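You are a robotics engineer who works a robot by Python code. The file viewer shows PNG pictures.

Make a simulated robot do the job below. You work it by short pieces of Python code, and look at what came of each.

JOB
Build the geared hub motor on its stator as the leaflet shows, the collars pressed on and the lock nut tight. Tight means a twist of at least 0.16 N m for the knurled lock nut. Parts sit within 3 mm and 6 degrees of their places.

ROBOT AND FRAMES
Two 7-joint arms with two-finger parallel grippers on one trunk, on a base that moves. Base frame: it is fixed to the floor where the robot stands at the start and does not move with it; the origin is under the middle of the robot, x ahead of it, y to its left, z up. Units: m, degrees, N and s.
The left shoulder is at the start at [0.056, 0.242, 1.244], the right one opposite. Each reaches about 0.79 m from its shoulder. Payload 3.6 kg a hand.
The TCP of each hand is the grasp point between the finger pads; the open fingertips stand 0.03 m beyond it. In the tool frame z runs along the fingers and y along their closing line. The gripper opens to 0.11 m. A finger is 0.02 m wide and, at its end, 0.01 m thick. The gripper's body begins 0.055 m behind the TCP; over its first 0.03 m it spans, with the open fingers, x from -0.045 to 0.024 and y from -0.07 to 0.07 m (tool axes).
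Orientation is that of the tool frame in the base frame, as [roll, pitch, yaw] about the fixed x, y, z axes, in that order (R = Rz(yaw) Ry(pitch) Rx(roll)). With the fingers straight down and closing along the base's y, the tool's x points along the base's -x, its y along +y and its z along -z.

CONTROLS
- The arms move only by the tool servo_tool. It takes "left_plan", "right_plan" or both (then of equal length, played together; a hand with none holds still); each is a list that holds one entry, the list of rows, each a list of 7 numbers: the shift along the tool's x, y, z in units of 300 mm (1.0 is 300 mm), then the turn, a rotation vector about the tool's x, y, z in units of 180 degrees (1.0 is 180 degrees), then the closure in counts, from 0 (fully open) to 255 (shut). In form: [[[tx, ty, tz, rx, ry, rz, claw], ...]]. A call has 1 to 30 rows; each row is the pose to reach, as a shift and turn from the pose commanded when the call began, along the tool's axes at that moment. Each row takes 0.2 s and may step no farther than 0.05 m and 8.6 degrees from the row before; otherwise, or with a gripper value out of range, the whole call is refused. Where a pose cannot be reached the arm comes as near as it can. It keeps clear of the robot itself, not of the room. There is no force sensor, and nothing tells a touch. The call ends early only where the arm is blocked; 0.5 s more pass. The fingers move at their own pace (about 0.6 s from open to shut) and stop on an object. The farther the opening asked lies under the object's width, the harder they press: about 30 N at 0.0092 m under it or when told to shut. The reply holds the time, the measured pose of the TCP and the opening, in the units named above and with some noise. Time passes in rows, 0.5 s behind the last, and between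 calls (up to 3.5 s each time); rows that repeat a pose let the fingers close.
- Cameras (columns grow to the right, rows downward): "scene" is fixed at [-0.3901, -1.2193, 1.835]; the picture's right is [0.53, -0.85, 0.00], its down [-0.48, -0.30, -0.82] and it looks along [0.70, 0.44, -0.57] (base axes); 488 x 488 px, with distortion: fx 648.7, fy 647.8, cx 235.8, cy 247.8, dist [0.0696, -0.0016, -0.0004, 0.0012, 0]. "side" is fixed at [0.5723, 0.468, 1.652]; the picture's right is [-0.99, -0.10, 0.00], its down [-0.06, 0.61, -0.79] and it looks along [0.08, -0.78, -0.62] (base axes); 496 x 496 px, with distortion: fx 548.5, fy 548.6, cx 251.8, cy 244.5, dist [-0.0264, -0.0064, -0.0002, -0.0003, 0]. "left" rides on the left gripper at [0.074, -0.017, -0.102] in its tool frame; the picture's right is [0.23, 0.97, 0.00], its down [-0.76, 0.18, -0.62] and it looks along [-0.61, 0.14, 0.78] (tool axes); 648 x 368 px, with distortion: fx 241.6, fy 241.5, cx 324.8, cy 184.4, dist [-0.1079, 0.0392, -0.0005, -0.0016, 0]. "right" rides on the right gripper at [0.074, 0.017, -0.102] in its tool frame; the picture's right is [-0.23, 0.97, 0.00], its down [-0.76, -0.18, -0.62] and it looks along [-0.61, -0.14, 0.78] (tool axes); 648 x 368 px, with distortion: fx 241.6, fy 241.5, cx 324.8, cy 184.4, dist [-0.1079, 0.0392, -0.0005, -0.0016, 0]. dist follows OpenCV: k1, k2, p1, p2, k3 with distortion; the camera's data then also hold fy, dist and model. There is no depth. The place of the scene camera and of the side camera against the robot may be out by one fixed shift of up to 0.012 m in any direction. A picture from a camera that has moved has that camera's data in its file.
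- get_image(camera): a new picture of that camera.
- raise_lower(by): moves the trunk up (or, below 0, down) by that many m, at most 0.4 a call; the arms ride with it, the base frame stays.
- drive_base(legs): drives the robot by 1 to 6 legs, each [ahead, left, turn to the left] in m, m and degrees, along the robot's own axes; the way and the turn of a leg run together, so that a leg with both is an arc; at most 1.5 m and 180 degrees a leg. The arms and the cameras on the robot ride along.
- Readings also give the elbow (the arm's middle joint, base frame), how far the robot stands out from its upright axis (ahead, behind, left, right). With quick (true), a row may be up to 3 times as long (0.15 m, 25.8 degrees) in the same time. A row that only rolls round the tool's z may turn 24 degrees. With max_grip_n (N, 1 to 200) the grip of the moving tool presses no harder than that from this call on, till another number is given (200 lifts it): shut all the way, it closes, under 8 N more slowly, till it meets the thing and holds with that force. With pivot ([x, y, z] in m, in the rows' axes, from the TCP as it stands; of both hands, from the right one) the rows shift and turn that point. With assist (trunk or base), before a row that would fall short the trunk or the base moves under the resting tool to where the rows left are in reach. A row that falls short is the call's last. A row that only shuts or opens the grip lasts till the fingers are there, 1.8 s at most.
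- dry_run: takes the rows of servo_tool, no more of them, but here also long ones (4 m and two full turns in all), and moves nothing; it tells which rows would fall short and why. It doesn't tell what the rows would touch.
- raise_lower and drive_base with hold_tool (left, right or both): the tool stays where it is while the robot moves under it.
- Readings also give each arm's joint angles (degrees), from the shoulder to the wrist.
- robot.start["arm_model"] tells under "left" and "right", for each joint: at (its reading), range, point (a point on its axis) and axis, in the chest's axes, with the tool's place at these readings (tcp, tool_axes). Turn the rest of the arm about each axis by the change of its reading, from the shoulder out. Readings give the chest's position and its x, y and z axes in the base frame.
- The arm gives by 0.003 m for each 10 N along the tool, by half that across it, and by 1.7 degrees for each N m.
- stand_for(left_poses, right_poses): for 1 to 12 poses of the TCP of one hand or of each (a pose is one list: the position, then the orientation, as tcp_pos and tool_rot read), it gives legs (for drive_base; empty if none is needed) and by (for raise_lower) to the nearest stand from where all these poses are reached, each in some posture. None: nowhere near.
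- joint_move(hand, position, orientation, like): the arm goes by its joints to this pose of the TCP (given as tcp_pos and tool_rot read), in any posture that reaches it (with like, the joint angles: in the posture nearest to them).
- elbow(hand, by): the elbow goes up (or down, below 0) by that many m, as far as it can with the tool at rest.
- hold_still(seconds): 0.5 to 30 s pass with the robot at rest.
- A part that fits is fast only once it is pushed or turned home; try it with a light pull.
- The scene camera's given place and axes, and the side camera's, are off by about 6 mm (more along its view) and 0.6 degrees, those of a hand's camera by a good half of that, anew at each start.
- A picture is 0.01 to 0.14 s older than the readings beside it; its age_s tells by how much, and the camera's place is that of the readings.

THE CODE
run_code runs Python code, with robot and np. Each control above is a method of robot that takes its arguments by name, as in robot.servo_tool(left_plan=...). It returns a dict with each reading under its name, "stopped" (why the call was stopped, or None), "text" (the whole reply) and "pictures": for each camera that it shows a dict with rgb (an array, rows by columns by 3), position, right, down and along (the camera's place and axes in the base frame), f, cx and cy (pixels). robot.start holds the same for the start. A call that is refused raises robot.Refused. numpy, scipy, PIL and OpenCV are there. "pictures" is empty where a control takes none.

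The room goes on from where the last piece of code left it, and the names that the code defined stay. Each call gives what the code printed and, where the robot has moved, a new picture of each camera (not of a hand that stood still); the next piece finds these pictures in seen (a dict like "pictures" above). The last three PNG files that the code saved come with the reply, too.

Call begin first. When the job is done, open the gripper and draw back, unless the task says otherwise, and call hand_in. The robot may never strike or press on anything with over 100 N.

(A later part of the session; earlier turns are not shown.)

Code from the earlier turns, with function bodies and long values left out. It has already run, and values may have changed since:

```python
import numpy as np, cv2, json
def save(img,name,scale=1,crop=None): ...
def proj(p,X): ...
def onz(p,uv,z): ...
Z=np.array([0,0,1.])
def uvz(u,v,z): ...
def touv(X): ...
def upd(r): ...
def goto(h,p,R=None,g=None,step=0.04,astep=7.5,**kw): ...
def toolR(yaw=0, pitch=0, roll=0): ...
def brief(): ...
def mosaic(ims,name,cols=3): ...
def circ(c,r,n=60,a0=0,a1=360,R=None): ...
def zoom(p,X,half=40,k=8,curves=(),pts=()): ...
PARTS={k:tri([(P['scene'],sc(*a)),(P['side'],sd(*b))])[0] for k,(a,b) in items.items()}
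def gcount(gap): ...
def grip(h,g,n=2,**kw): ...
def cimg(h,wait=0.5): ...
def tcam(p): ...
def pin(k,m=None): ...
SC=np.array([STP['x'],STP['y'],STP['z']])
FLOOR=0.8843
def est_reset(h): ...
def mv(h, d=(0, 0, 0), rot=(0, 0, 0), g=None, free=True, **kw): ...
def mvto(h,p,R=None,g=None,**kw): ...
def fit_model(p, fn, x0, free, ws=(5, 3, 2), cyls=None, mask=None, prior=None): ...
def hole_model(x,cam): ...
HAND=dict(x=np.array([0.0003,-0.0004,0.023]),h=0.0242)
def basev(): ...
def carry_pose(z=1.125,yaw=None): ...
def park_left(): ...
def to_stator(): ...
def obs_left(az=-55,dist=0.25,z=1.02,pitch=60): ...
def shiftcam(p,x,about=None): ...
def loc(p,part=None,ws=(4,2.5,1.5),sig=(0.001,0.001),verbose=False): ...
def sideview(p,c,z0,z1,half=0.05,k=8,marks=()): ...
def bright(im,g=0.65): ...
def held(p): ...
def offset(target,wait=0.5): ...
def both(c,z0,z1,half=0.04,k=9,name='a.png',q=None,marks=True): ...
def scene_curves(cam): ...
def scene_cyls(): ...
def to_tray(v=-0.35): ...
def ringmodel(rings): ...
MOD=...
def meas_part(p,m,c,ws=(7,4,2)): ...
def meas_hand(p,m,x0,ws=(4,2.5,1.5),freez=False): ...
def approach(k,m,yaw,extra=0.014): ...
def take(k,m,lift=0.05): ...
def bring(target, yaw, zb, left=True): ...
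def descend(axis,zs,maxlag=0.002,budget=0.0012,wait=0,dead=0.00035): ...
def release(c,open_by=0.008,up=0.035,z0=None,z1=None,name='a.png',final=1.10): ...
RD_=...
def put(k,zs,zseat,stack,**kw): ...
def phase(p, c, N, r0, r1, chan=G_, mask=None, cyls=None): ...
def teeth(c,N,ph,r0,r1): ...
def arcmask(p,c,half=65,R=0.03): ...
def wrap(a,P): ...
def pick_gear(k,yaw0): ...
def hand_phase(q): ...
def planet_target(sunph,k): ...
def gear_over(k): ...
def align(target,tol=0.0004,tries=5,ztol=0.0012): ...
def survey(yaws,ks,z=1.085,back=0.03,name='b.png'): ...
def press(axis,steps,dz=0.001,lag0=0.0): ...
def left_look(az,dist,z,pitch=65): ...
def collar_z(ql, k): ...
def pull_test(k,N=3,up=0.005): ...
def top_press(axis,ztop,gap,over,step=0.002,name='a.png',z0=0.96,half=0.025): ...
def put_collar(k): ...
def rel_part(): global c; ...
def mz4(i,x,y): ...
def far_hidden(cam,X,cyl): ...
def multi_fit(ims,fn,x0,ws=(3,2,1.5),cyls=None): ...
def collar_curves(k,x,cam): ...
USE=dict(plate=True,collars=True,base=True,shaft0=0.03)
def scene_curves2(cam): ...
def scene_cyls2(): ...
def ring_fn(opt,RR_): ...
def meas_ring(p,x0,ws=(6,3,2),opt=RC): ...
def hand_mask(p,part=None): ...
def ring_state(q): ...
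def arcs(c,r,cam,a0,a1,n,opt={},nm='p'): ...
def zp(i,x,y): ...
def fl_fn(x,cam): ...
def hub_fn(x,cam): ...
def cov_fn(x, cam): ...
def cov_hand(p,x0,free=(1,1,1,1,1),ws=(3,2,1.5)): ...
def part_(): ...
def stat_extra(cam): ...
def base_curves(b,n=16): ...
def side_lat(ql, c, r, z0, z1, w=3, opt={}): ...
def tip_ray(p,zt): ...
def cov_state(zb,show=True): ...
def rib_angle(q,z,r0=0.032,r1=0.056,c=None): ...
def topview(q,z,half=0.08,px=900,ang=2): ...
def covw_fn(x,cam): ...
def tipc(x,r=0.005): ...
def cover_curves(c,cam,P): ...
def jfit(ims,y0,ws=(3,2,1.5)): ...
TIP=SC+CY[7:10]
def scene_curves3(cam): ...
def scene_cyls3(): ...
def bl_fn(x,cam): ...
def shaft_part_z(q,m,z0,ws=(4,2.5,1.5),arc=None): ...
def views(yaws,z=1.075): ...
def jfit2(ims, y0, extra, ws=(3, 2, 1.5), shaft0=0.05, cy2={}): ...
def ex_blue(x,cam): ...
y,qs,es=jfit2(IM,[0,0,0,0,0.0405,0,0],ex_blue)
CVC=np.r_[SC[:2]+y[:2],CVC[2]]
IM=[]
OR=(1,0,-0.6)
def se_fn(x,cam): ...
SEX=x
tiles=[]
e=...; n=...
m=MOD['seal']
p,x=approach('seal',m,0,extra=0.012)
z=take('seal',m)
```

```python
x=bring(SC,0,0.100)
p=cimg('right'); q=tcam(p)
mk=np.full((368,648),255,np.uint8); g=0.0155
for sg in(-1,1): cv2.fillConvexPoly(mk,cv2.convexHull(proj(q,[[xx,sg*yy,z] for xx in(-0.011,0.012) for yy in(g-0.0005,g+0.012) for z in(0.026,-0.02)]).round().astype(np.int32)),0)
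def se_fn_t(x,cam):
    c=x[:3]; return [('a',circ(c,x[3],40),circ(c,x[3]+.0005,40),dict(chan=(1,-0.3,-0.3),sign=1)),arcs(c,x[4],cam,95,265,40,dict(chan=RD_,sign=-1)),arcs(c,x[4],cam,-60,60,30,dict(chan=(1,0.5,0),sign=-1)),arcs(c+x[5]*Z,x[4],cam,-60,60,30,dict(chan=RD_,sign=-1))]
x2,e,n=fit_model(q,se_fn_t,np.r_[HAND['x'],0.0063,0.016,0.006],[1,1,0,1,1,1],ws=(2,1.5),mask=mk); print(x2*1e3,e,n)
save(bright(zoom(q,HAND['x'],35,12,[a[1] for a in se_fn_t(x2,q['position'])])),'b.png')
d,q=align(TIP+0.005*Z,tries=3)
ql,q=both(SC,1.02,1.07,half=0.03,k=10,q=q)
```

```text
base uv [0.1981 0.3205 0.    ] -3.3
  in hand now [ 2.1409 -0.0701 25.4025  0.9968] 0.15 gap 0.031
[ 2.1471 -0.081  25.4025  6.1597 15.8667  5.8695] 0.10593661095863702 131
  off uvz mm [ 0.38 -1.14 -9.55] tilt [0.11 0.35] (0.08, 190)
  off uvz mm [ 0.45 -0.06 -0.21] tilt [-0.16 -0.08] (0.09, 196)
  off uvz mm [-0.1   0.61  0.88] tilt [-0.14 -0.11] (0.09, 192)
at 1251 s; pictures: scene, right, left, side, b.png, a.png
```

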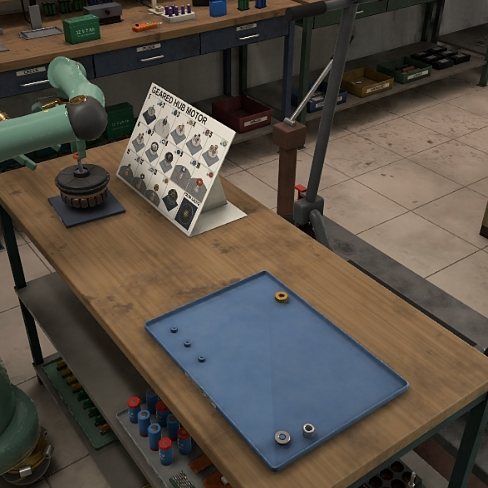

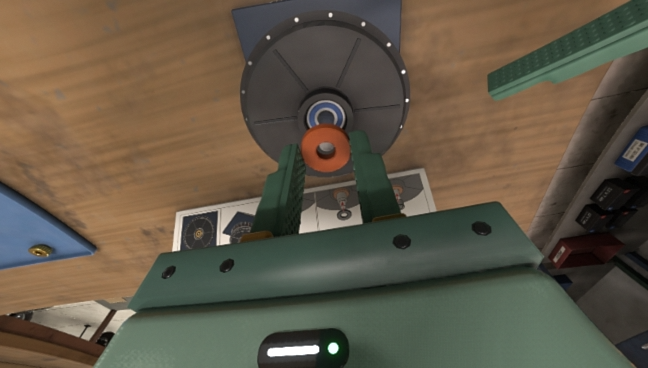

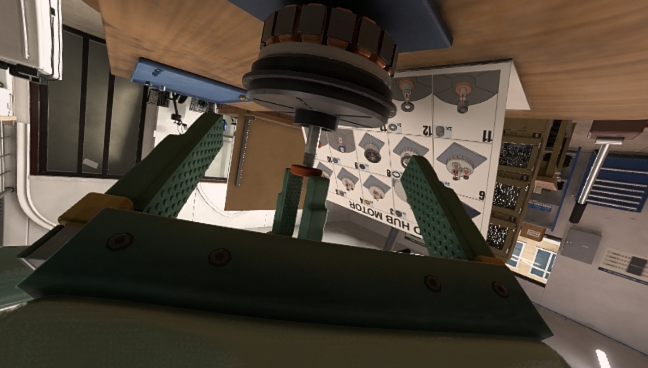

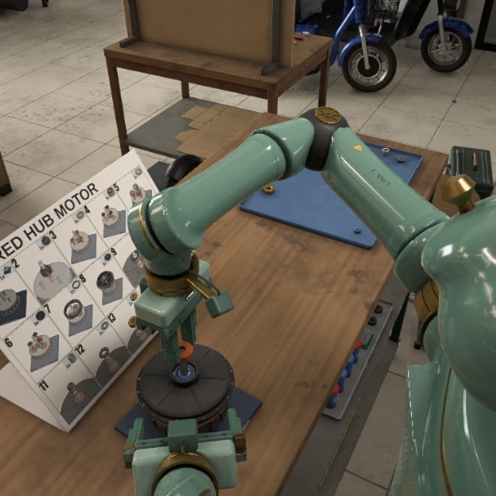

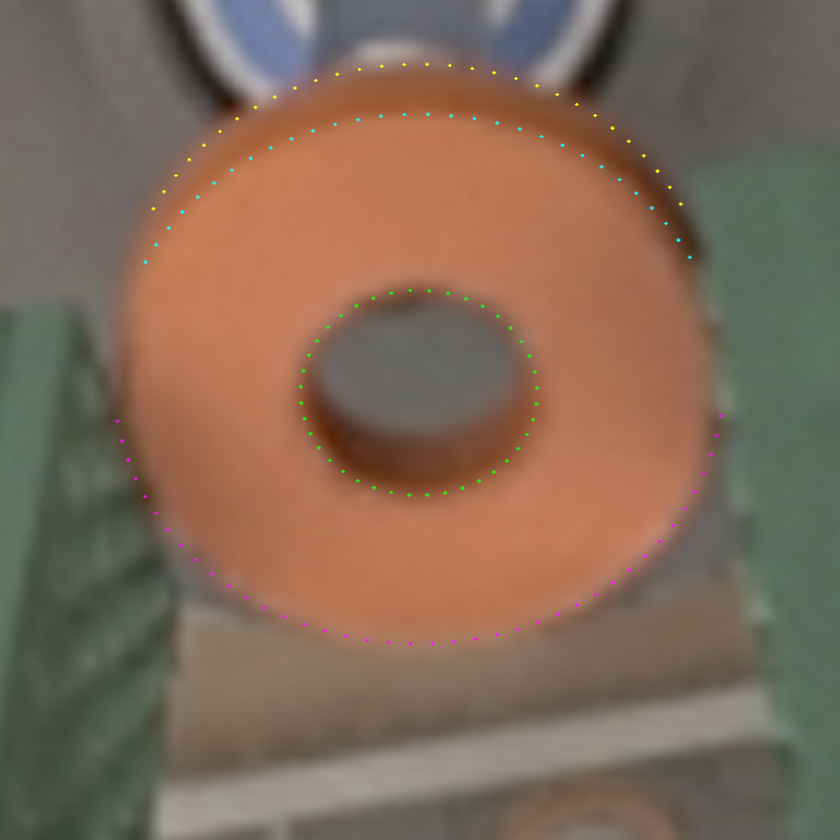

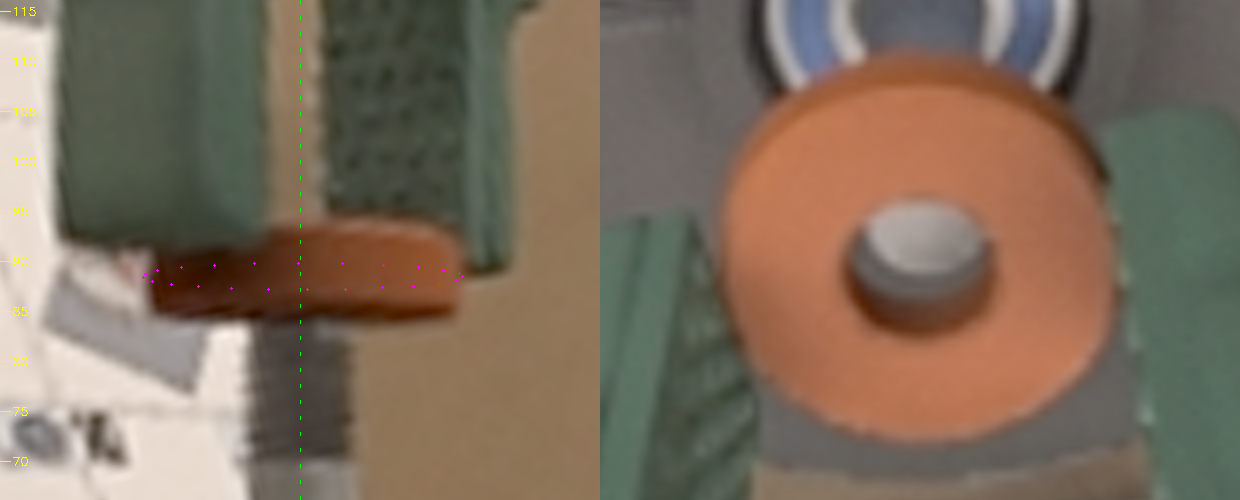

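```python
def along_ray(x,z):
    o=tcam(p)['position']; return o+(np.array(x[:3])-o)*(z-o[2])/(x[2]-o[2])
x2,e,n=fit_model(tcam(q),se_fn_t,x2,[1,1,0,1,1,1],ws=(2,1.5),mask=mk); print(x2*1e3,e,n)
HAND.update(x=along_ray(x2,0.0276),h=0.007); print(HAND['x']*1e3)
d,q=offset(TIP); print(touv(d)*1e3)
mv('right',[d[0]*0.7,d[1]*0.7,0.0005],nmin=2)
d,q=offset(TIP); print(touv(d)*1e3)
ql,q=both(SC,1.02,1.07,half=0.03,k=10,q=q)
```

```text
[ 2.1626 -0.0558 25.4025  6.2011 15.8947  5.7501] 0.1306462915676411 124
[ 0.8988 -0.3395 27.6   ]
[ 0.159   0.5419 -1.1693]
[-0.1422  0.194  -1.8936]
at 1253 s; pictures: scene, side, a.png
```

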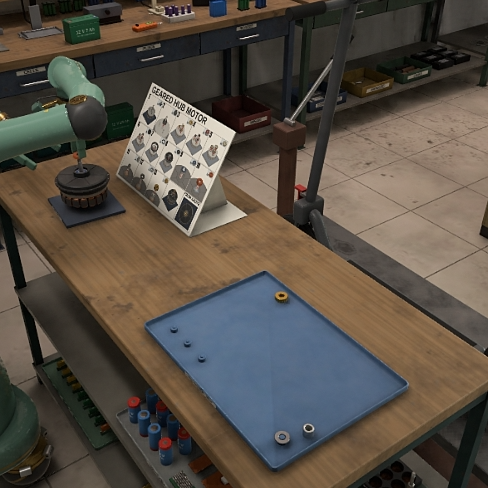

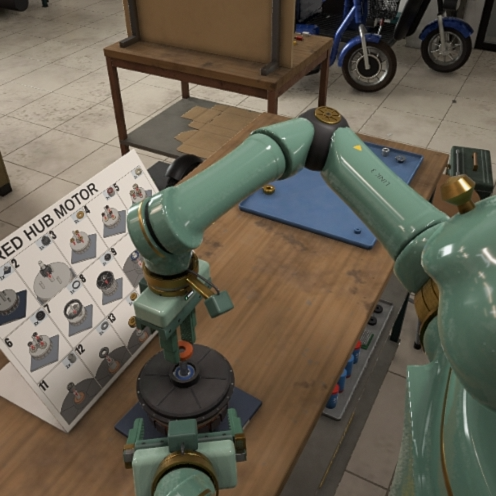

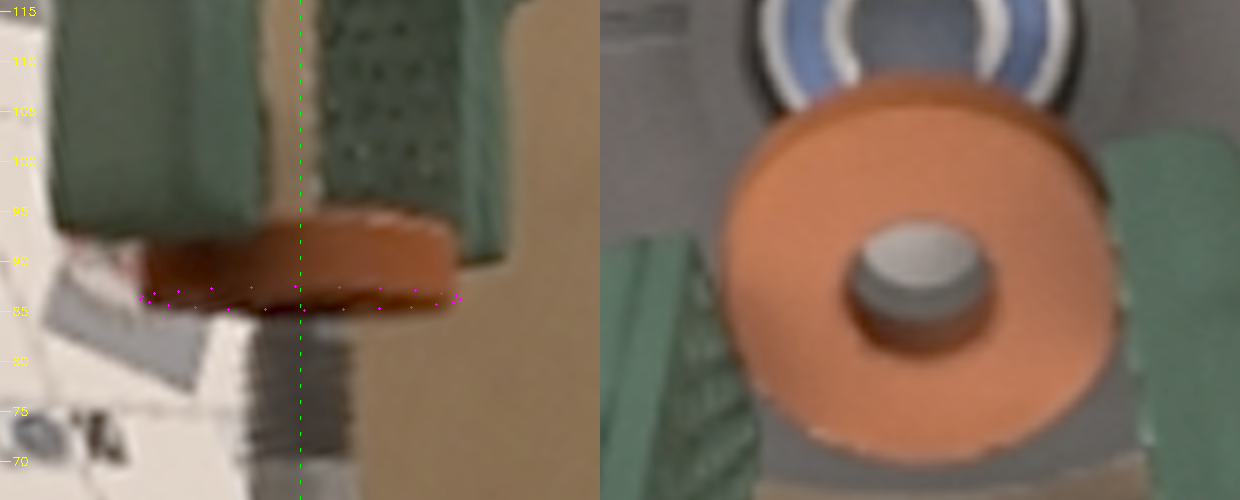

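```python
USE['tip']=False
lag,q=descend(TIP,[0.0835,0.081,0.078,0.074,0.070,0.066,0.058,0.051,0.046],budget=0.001)
ql,q=both(SC,0.985,1.045,half=0.03,k=10,q=q)
```

```text
z 83.5 seen 83.7 lag 0.2 off [0.24 0.26] gap 0.031 (0.07, 198) in hand [-0. -0.] 1.014 0.14
  z 81.0 seen 81.9 lag 0.9 off [-0.24  0.2 ] gap 0.031 (0.08, 193) in hand [ 0. -0.] 1.014 0.15
  z 78.0 seen 79.2 lag 1.2 off [-0.04  0.42] gap 0.031 (0.08, 191) in hand [0. 0.] 1.014 0.15
  z 74.0 seen 75.2 lag 1.2 off [-0.39 -0.08] gap 0.031 (0.09, 189) in hand [-0.1 -0.1] 1.018 0.24
  z 70.0 seen 70.9 lag 0.9 off [0.   0.47] gap 0.031 (0.08, 188) in hand [-0.  -0.2] 1.019 0.16
  z 66.0 seen 65.9 lag -0.1 off [-0.13 -0.15] gap 0.031 (0.09, 183) in hand [ 0.  -0.1] 1.017 0.18
  z 58.0 seen 58.4 lag 0.4 off [-0.22 -0.1 ] gap 0.031 (0.09, 174) in hand [-0.1 -0.2] 1.023 0.28
  z 51.0 seen 51.8 lag 0.8 off [-0.26 -0.05] gap 0.031 (0.09, 170) in hand [-0. -0.] 1.018 0.21
  z 46.0 seen 46.7 lag 0.7 off [-0.22 -0.1 ] gap 0.031 (0.1, 166) in hand [ 0. -0.] 1.016 0.27
at 1259 s; pictures: scene, right, side, a.png
```

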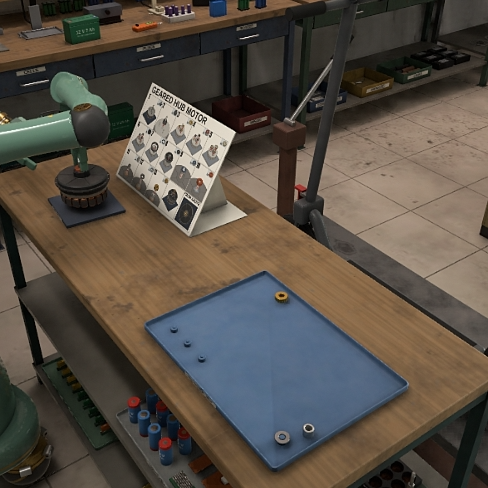

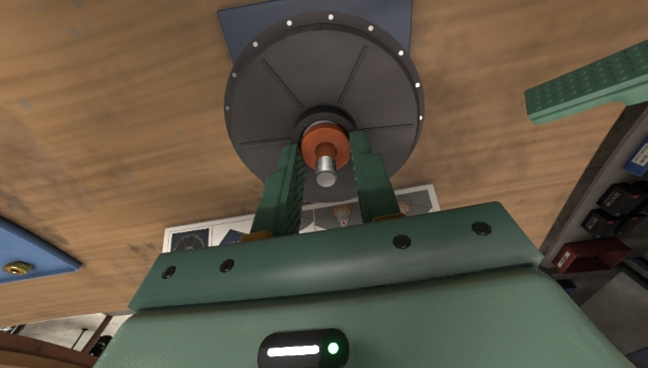

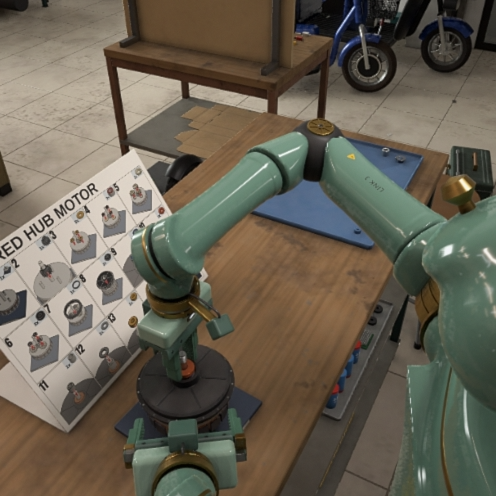

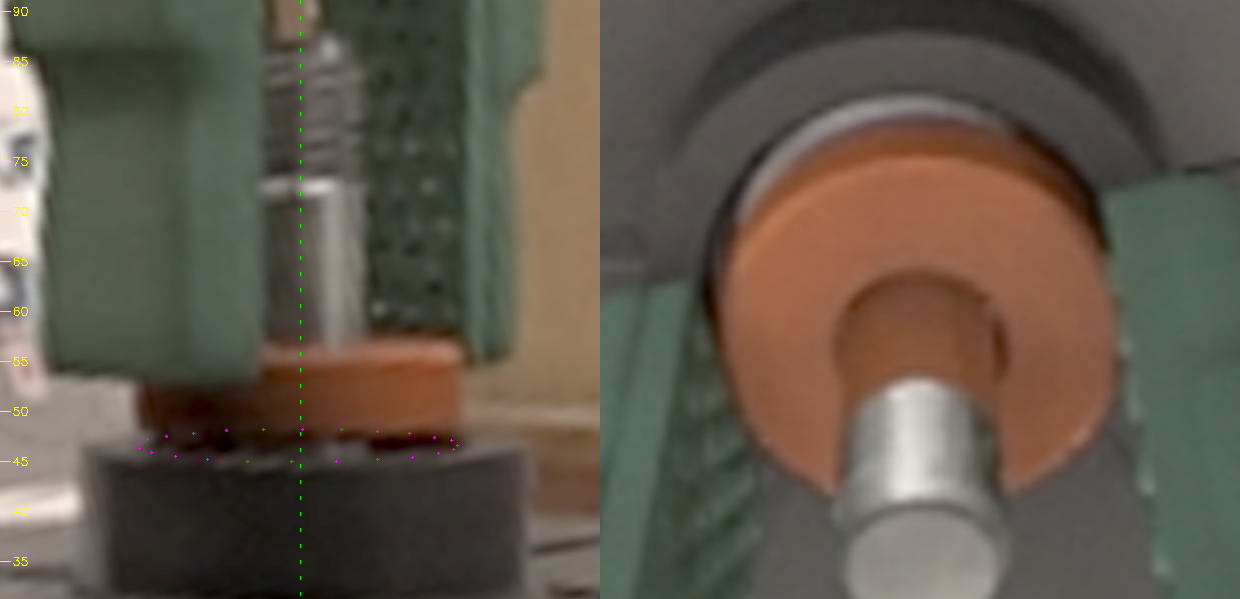

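```python
AX=(TIP+CVC)/2
lag,q=descend(AX,[0.0445,0.043,0.0415,0.040,0.0385],budget=0.0006,maxlag=0.0018,dead=0.00025)
ql,q=both(SC,0.985,1.045,half=0.03,k=10,q=q)
```

```text
z 44.5 seen 44.4 lag -0.1 off [-0.22 -0.37] gap 0.031 (0.11, 168) in hand [-0.  -0.1] 1.019 0.29
  z 43.0 seen 43.8 lag 0.8 off [-0.04 -0.53] gap 0.031 (0.1, 168) in hand [-0.  -0.1] 1.020 0.24
  z 41.5 seen 43.3 lag 1.8 off [-0.12 -0.34] gap 0.0306 (0.1, 167) in hand [-0.1 -0.1] 1.024 0.20
  held up
at 1261 s; pictures: scene, right, side, a.png
```

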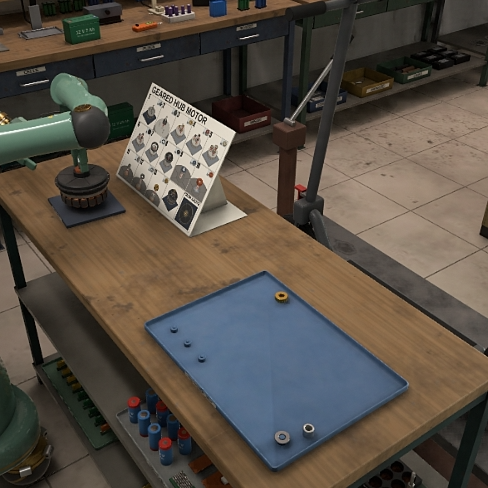

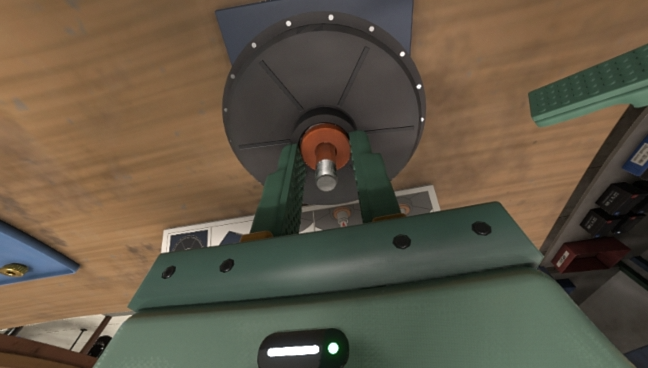

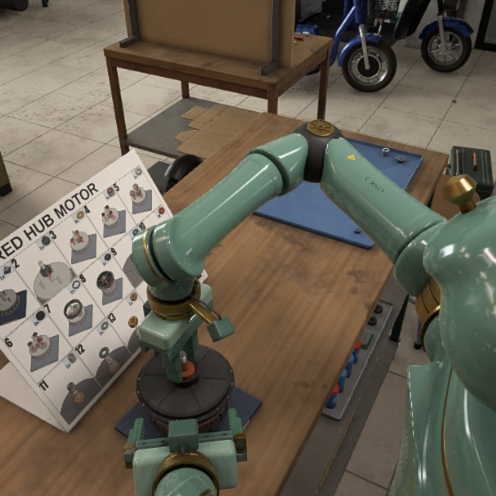

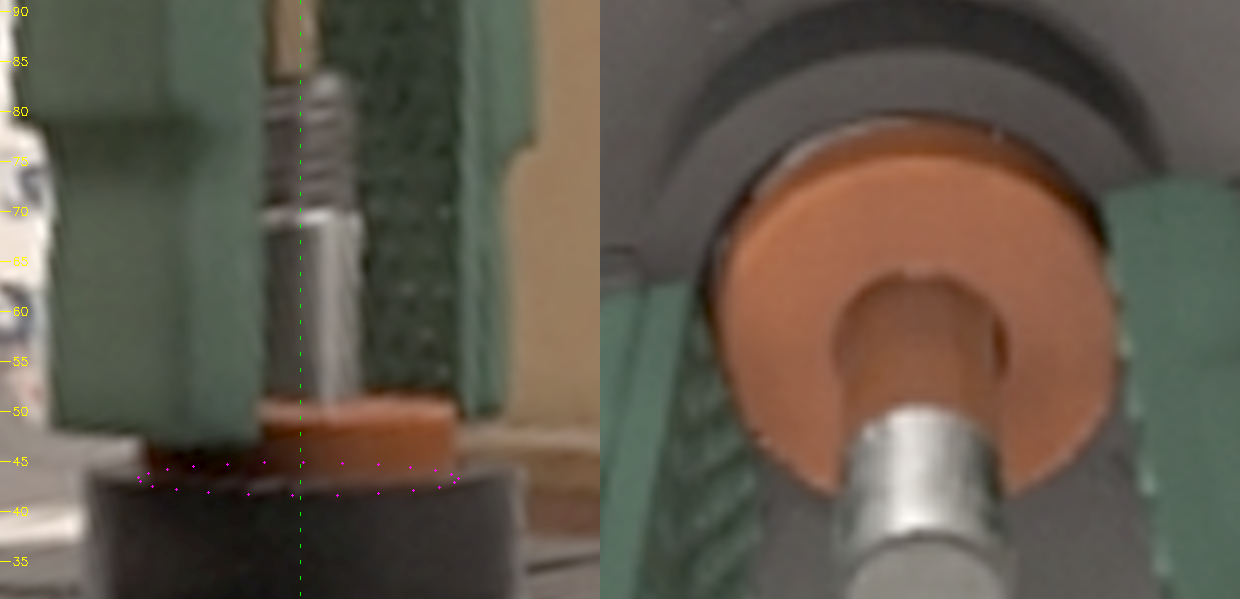

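```python
mv('right',uvz(0,-0.0005,0.0025),free=False,nmin=2)
d,q=offset(CVC); print(touv(d)*1e3)
lag,q=descend(CVC*0.75+TIP*0.25,[0.043,0.0415,0.040,0.0385],budget=0.0005,maxlag=0.0018,dead=0.0002)
ql,q=both(SC,0.985,1.045,half=0.03,k=10,q=q)
```

```text
[-0.06   -0.4799  1.1635]
  z 43.0 seen 43.0 lag -0.0 off [0.29 0.04] gap 0.0308 (0.1, 168) in hand [-0.2 -0.2] 1.027 0.20
  z 41.5 seen 42.5 lag 1.0 off [0.22 0.12] gap 0.0308 (0.11, 166) in hand [-0.2 -0.2] 1.026 0.20
  z 40.0 seen 41.2 lag 1.2 off [0.17 0.03] gap 0.0308 (0.11, 169) in hand [-0.1 -0.1] 1.023 0.25
  z 38.5 seen 41.2 lag 2.7 off [0.17 0.02] gap 0.0308 (0.12, 167) in hand [-0.1 -0.1] 1.025 0.22
  held up
at 1264 s; pictures: scene, side, a.png
```

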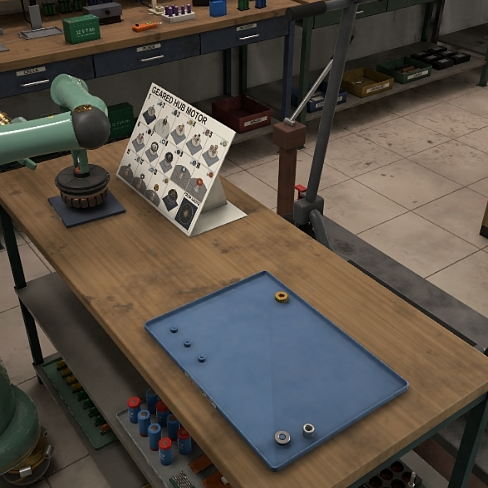

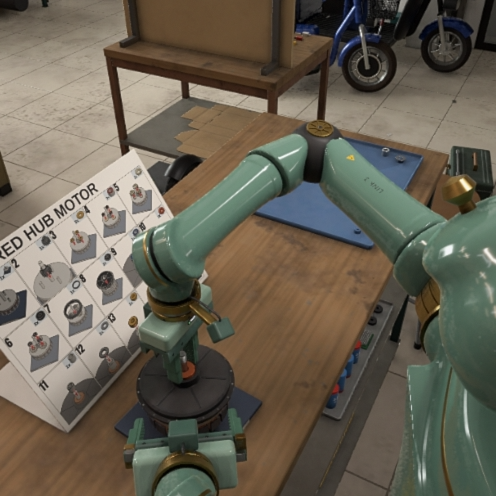

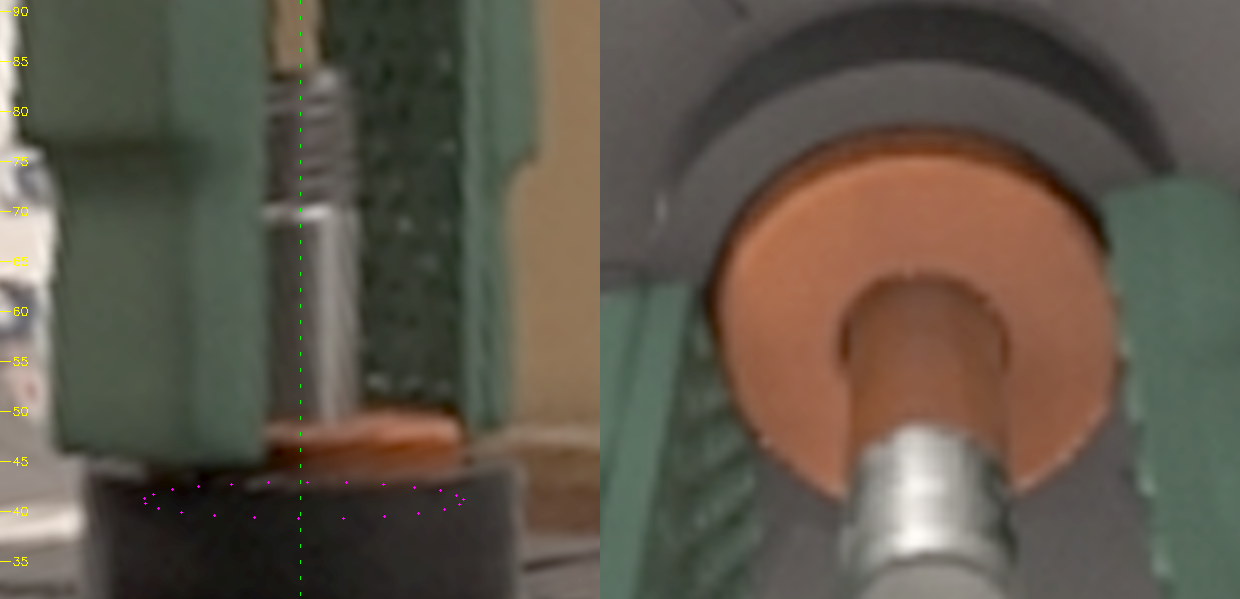

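```python
mv('right',(0,0,0.002),free=False,nmin=2); est_reset('right')
grip('right',gcount(0.040)); upd(robot.hold_still(seconds=0.6)); mv('right',(0,0,0.008),step=0.004)
HAND.update(x=np.array([0,-0.0003,0.029]),h=0.001,r=0.002,m=None)
d,q=align(TIP*[1,1,0]+(SC[2]+0.054)*Z,tries=3,tol=0.0006)
ql2=top_press(TIP*[1,1,0]+SC[2]*Z,0.048,0.018,0.006,step=0.002,z0=0.985,half=0.028)
```

```text
off uvz mm [-2.4   0.79  0.32] tilt [ 0.06 -0.17] (0.09, 167)
  off uvz mm [ 0.73  0.58 -0.17] tilt [ 0.07 -0.17] (0.09, 175)
  off uvz mm [0.18 0.5  0.32] tilt [ 0.08 -0.18] (0.1, 171)
  off uvz mm [ 0.46 -0.17 -1.16] tilt [ 0.07 -0.22] (0.1, 180)
  cmd 51.2 seen 51.6 lag 0.4 off [ 0.72 -0.85] tcp z 1.0357 gap 0.0177 [-180.0, -0.2, 158.1] 
  cmd 49.2 seen 49.3 lag 0.1 off [ 0.11 -0.13] tcp z 1.0346 gap 0.0177 [-180.0, -0.2, 158.1] 
  cmd 47.2 seen 48.4 lag 1.3 off [-0.4   0.03] tcp z 1.033 gap 0.0177 [-180.0, -0.1, 158.1] 
  cmd 45.2 seen 48.3 lag 3.2 off [-0.41 -0.02] tcp z 1.033 gap 0.0177 [-180.0, 0.0, 158.1] 
  cmd 43.2 seen 48.3 lag 5.2 off [-0.38 -0.01] tcp z 1.033 gap 0.0177 [180.0, 0.1, 158.2] 
chest moved [-0.4  0.   0.1]
at 1275 s; pictures: scene, right, side, a.png
```

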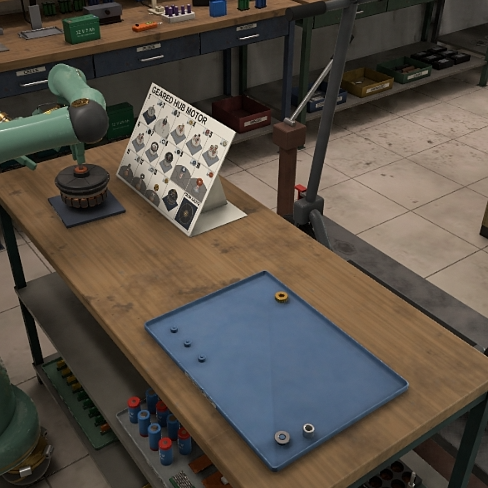

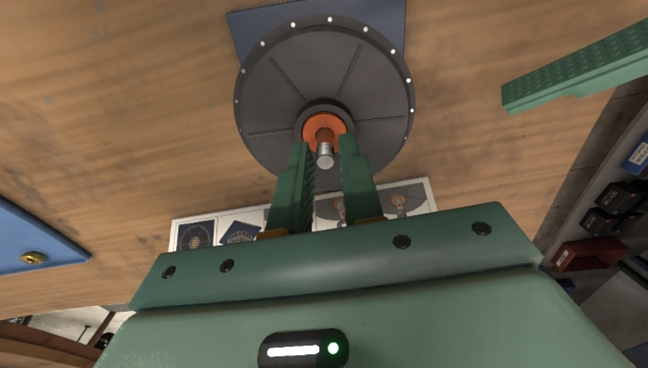

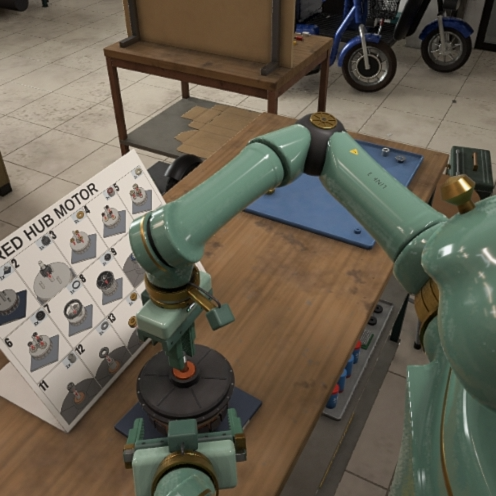

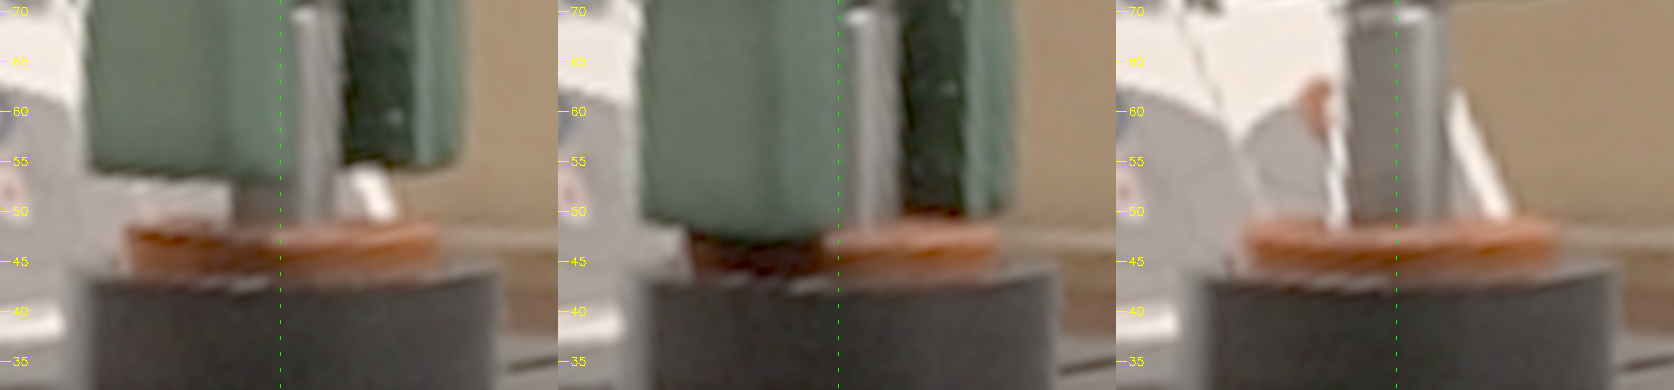

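```python
USE['tip']=True
IM=views((70,0))
def ex_seal(x,cam): return [arcs(SC+x[:3],0.0159,cam,60,300,60,dict(chan=RD_,sign=-1),nm='hub'),arcs(SC+x[:3],0.0159,cam,-50,50,30,dict(chan=(1,0.5,0),sign=-1),nm='hub')]
y,qs,es=jfit2(IM,[*(CVC-SC)[:2],0,0,0.048],ex_seal); print('cover',touv(np.r_[y[:2],0])*1e3,'seal',touv(y[2:5])*1e3,es)
CVC=np.r_[SC[:2]+y[:2],CVC[2]]; SEALC=SC+y[2:5]
mosaic([bright(zoom(q,SC+0.05*Z,36,8,[np.concatenate([a[1] for a in ex_seal(y[2:],q['position'])]),circ(CVC,0.0222,40),circ(TIP,0.005,16)])) for q in qs],'b.png',2)
mvto('right',np.r_[SC[:2],1.125],toolR(0,0),astep=8)
to_tray(-0.51)
IM=[]
for yaw in (90,0):
    goto('right',np.r_[PARTS['spacer'][:2],0.99],toolR(yaw,0),g=gcount(0.06),astep=8); est_reset('right'); mv('right',(0,0,-0.035)); IM.append(cimg('right')); 
    if yaw!=0: mv('right',(0,0,0.035))
brief(); mosaic([bright(zoom(p,PARTS[k],28,10),0.8) for k in('spacer','washer') for p in IM],'a.png',2)
```

```text
cover [-0.0545 -0.4881  0.    ] seal [-0.5081 -0.4522 48.146 ] [0.13, 0.11]
base uv [ 0.2002 -0.5147  0.    ] -2.8
left uvz [ 0.5143 -0.1814  1.158 ] rot [-179.6, 35.2, 133.5] gap 0.1102 [107.7, 71.1, -73.5, 134.7, 122.9, -86.8, 48.6] elb [0.2085 0.0505 1.2287]
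right uvz [ 0.6628 -0.7367  0.9568] rot [179.9, -0.2, 158.0] gap 0.0599 [97.9, 81.6, -100.1, 126.6, 114.2, -98.4, 94.5] elb [ 0.5096 -0.983   1.1915]
base [ 0.2001 -0.5145  0.    ] -2.8 chest [ 0.2465 -0.4951  1.1969] t 1300.1
at 1300 s; pictures: scene, right, left, side, b.png, a.png
```

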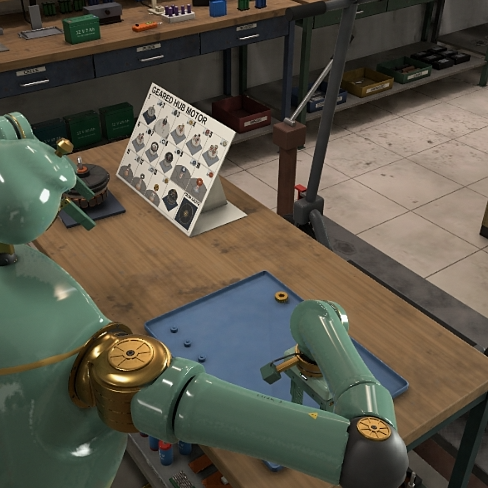

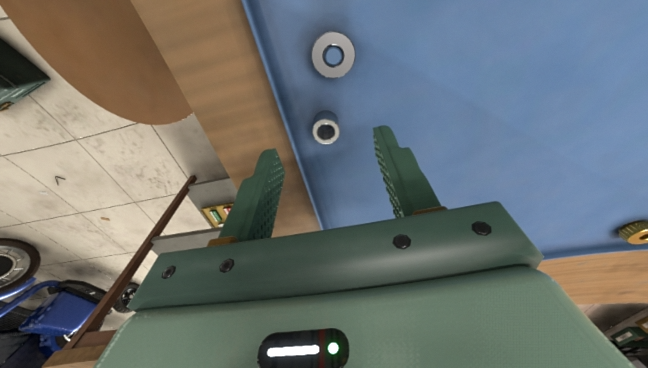

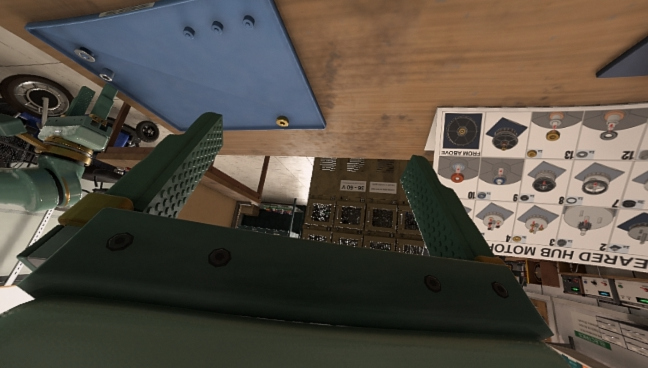

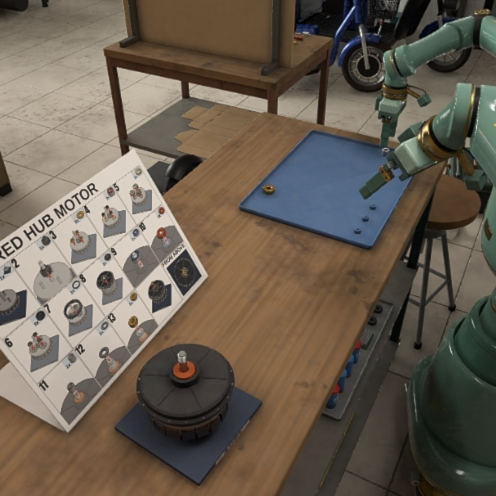

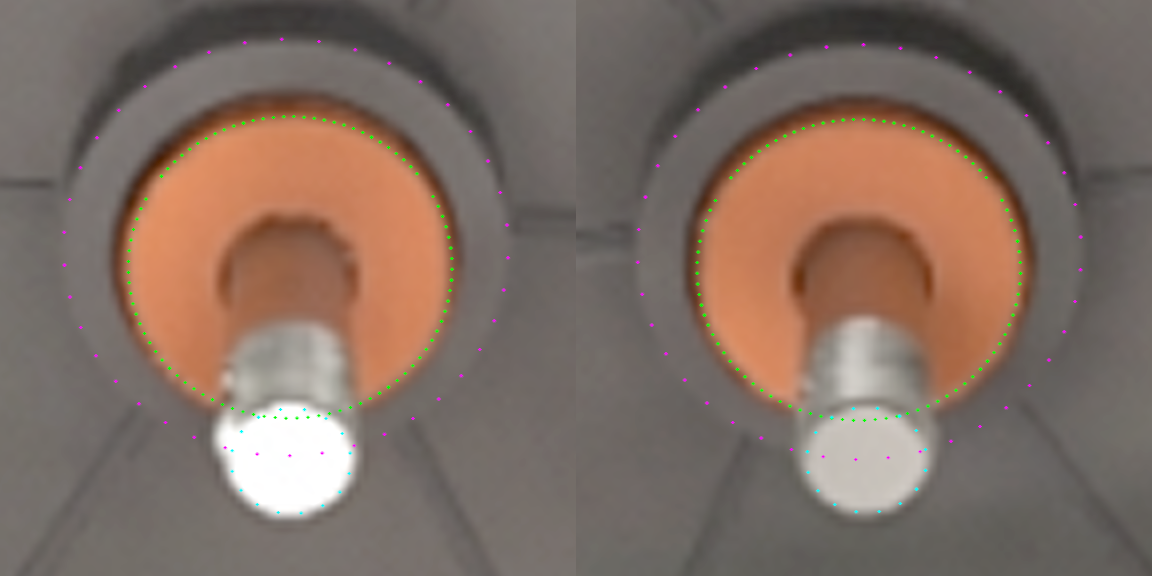

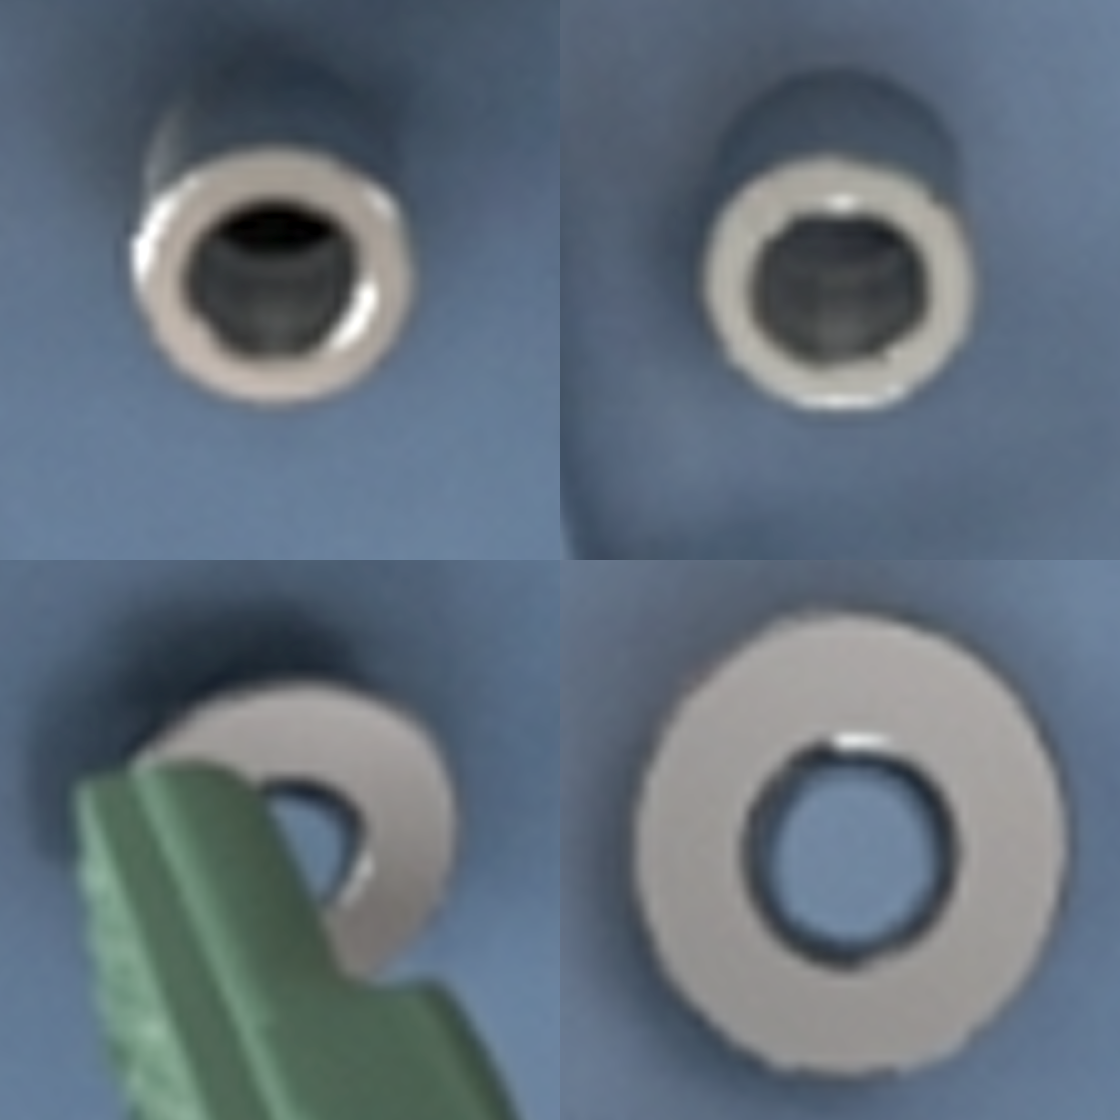

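```python
ST_=(1,0.5,-0.3)
def sp_fn(x,cam):
    c=x[:3]; return [('a',circ(c,x[3],40),circ(c,x[3]+.0005,40),dict(chan=ST_,sign=1)),('a',circ(c,x[4],50),circ(c,x[4]+.0005,50),dict(chan=ST_,sign=-1))]
x,e,n=multi_fit(IM,sp_fn,np.r_[PARTS['spacer'],0.0064,0.0098],ws=(3,2,1.5)); print(touv(x[:3]),x[3:]*1e3,e,n); SPX=x
for p in IM:
    x2,e,n=fit_model(p,sp_fn,np.r_[x[:2],0.9023,x[3:]],[1,1,0,1,1],ws=(2,1.5)); print(touv(x2[:3]),x2[3:]*1e3,e,n)
print('rim',[touv(onz(IM[1],uv_,0.8943)) for uv_ in((262,60),(283,130),(310,200))])
mosaic([bright(zoom(p,x[:3],25,12,[circ(x[:3],x[3],20),circ(x[:3],x[4],30),circ(np.r_[x[:2],FLOOR],0.010,30)]),0.6) for p in IM],'b.png',2)
MOD['spacer']=dict(fn=ringmodel([(x[3],0,dict(chan=ST_,sign=1)),(x[4],0,dict(chan=ST_,sign=-1))]),r=0.010,h=0.018,top=0.9023,tz=0.018,N=20)
m=MOD['spacer']; PARTS['spacer'][:2]=x[:2]
mv('right',(0,0,0.035))
p,x=approach('spacer',m,90,extra=0.012)
save(bright(zoom(p,x[:3],(70,50),8,[circ(x[:3],0.01,30)])),'a.png')
```

```text
[ 0.6618 -0.7367  0.902 ] [6.3681 9.8404] 0.21244926829822852 180
[ 0.6618 -0.7368  0.9023] [6.2732 9.8763] 0.15503571135572902 90
[ 0.6617 -0.7366  0.9023] [6.4461 9.7367] 0.18120992618527906 90
rim [array([ 0.6059, -0.7656,  0.8943]), array([ 0.6565, -0.7685,  0.8943]), array([ 0.7301, -0.7674,  0.8943])]
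  part [ 0.6616 -0.7365  0.9023] scale 1.007 fit 0.2 72 off [  0.6  -0.4 -29.3]
  part [ 0.6621 -0.737   0.9023] scale 1.0 fit 0.25 72 off [  0.6   0.  -13.7]
  part [ 0.6615 -0.7361  0.9023] scale 1.004 fit 0.28 72 off [-0.5 -0.2  0.9]
  part [ 0.6615 -0.736   0.9023] scale 1.004 fit 0.27 71 off [-0.4 -0.2  0.9]
at 1307 s; pictures: scene, right, side, b.png, a.png
```

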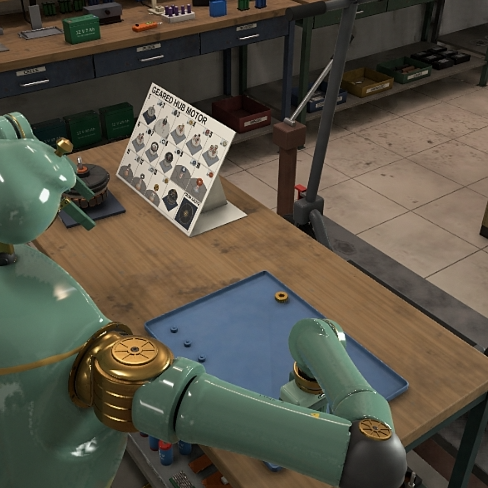

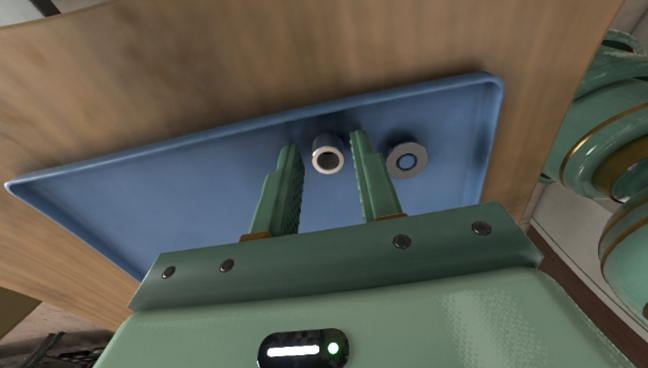

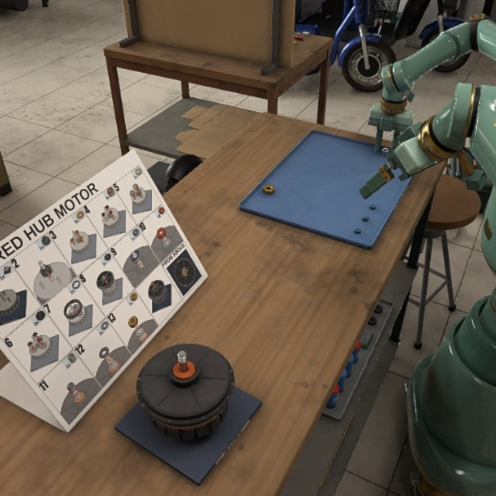

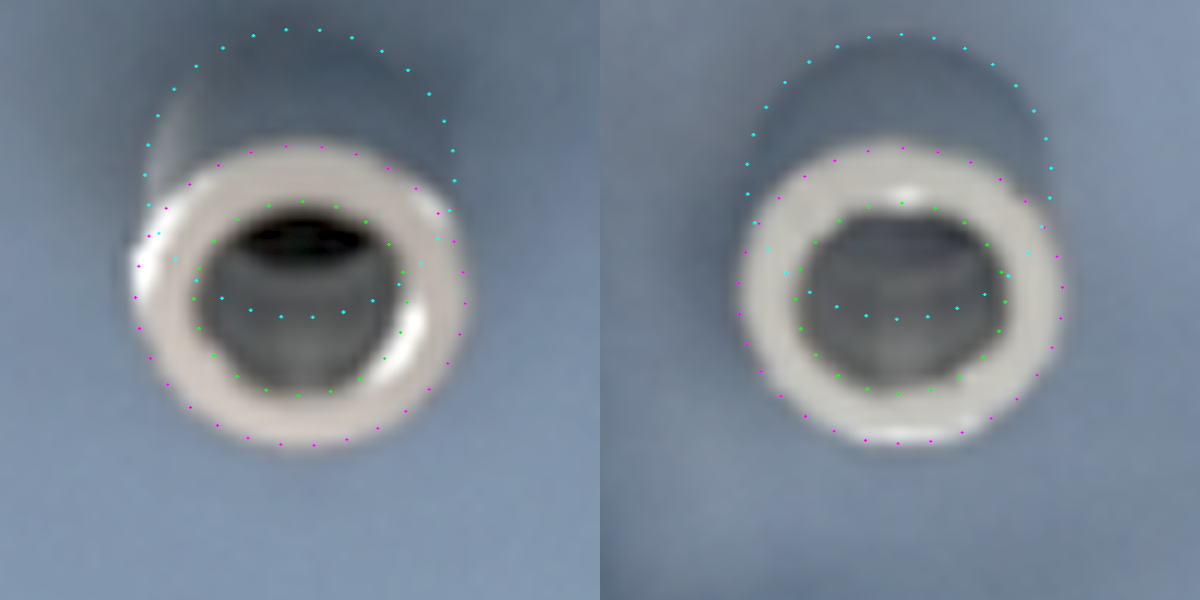

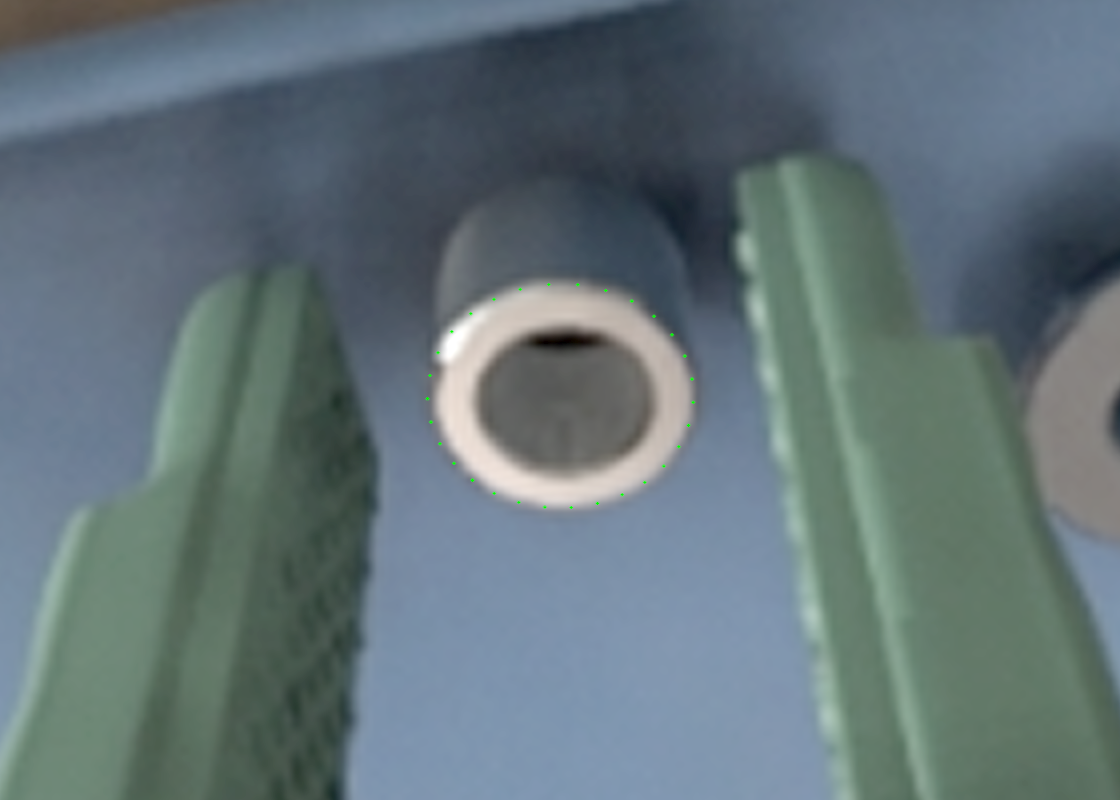

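```python
z=take('spacer',m); save(z,'a.png'); brief()
```

```text
gap 0.0188 0.0188 in hand [ 0.424  -0.3365 17.6019  1.008 ] 0.33 53 free z [ 0.9406 -0.2259 16.7747] 0.35
left uvz [ 0.5144 -0.1814  1.158 ] rot [-179.6, 35.2, 133.4] gap 0.1102 [107.6, 71.1, -73.6, 134.7, 122.8, -86.8, 48.6] elb [0.2085 0.0505 1.2287]
right uvz [ 0.6618 -0.7355  0.9697] rot [-179.9, 0.1, -111.9] gap 0.0188 [94.2, 82.0, -93.8, 127.2, 116.5, -101.5, 6.0] elb [ 0.513  -0.9809  1.1912]
base [ 0.2001 -0.5145  0.    ] -2.8 chest [ 0.2465 -0.4952  1.1974] t 1312.0
at 1312 s; pictures: scene, right, side, a.png
```

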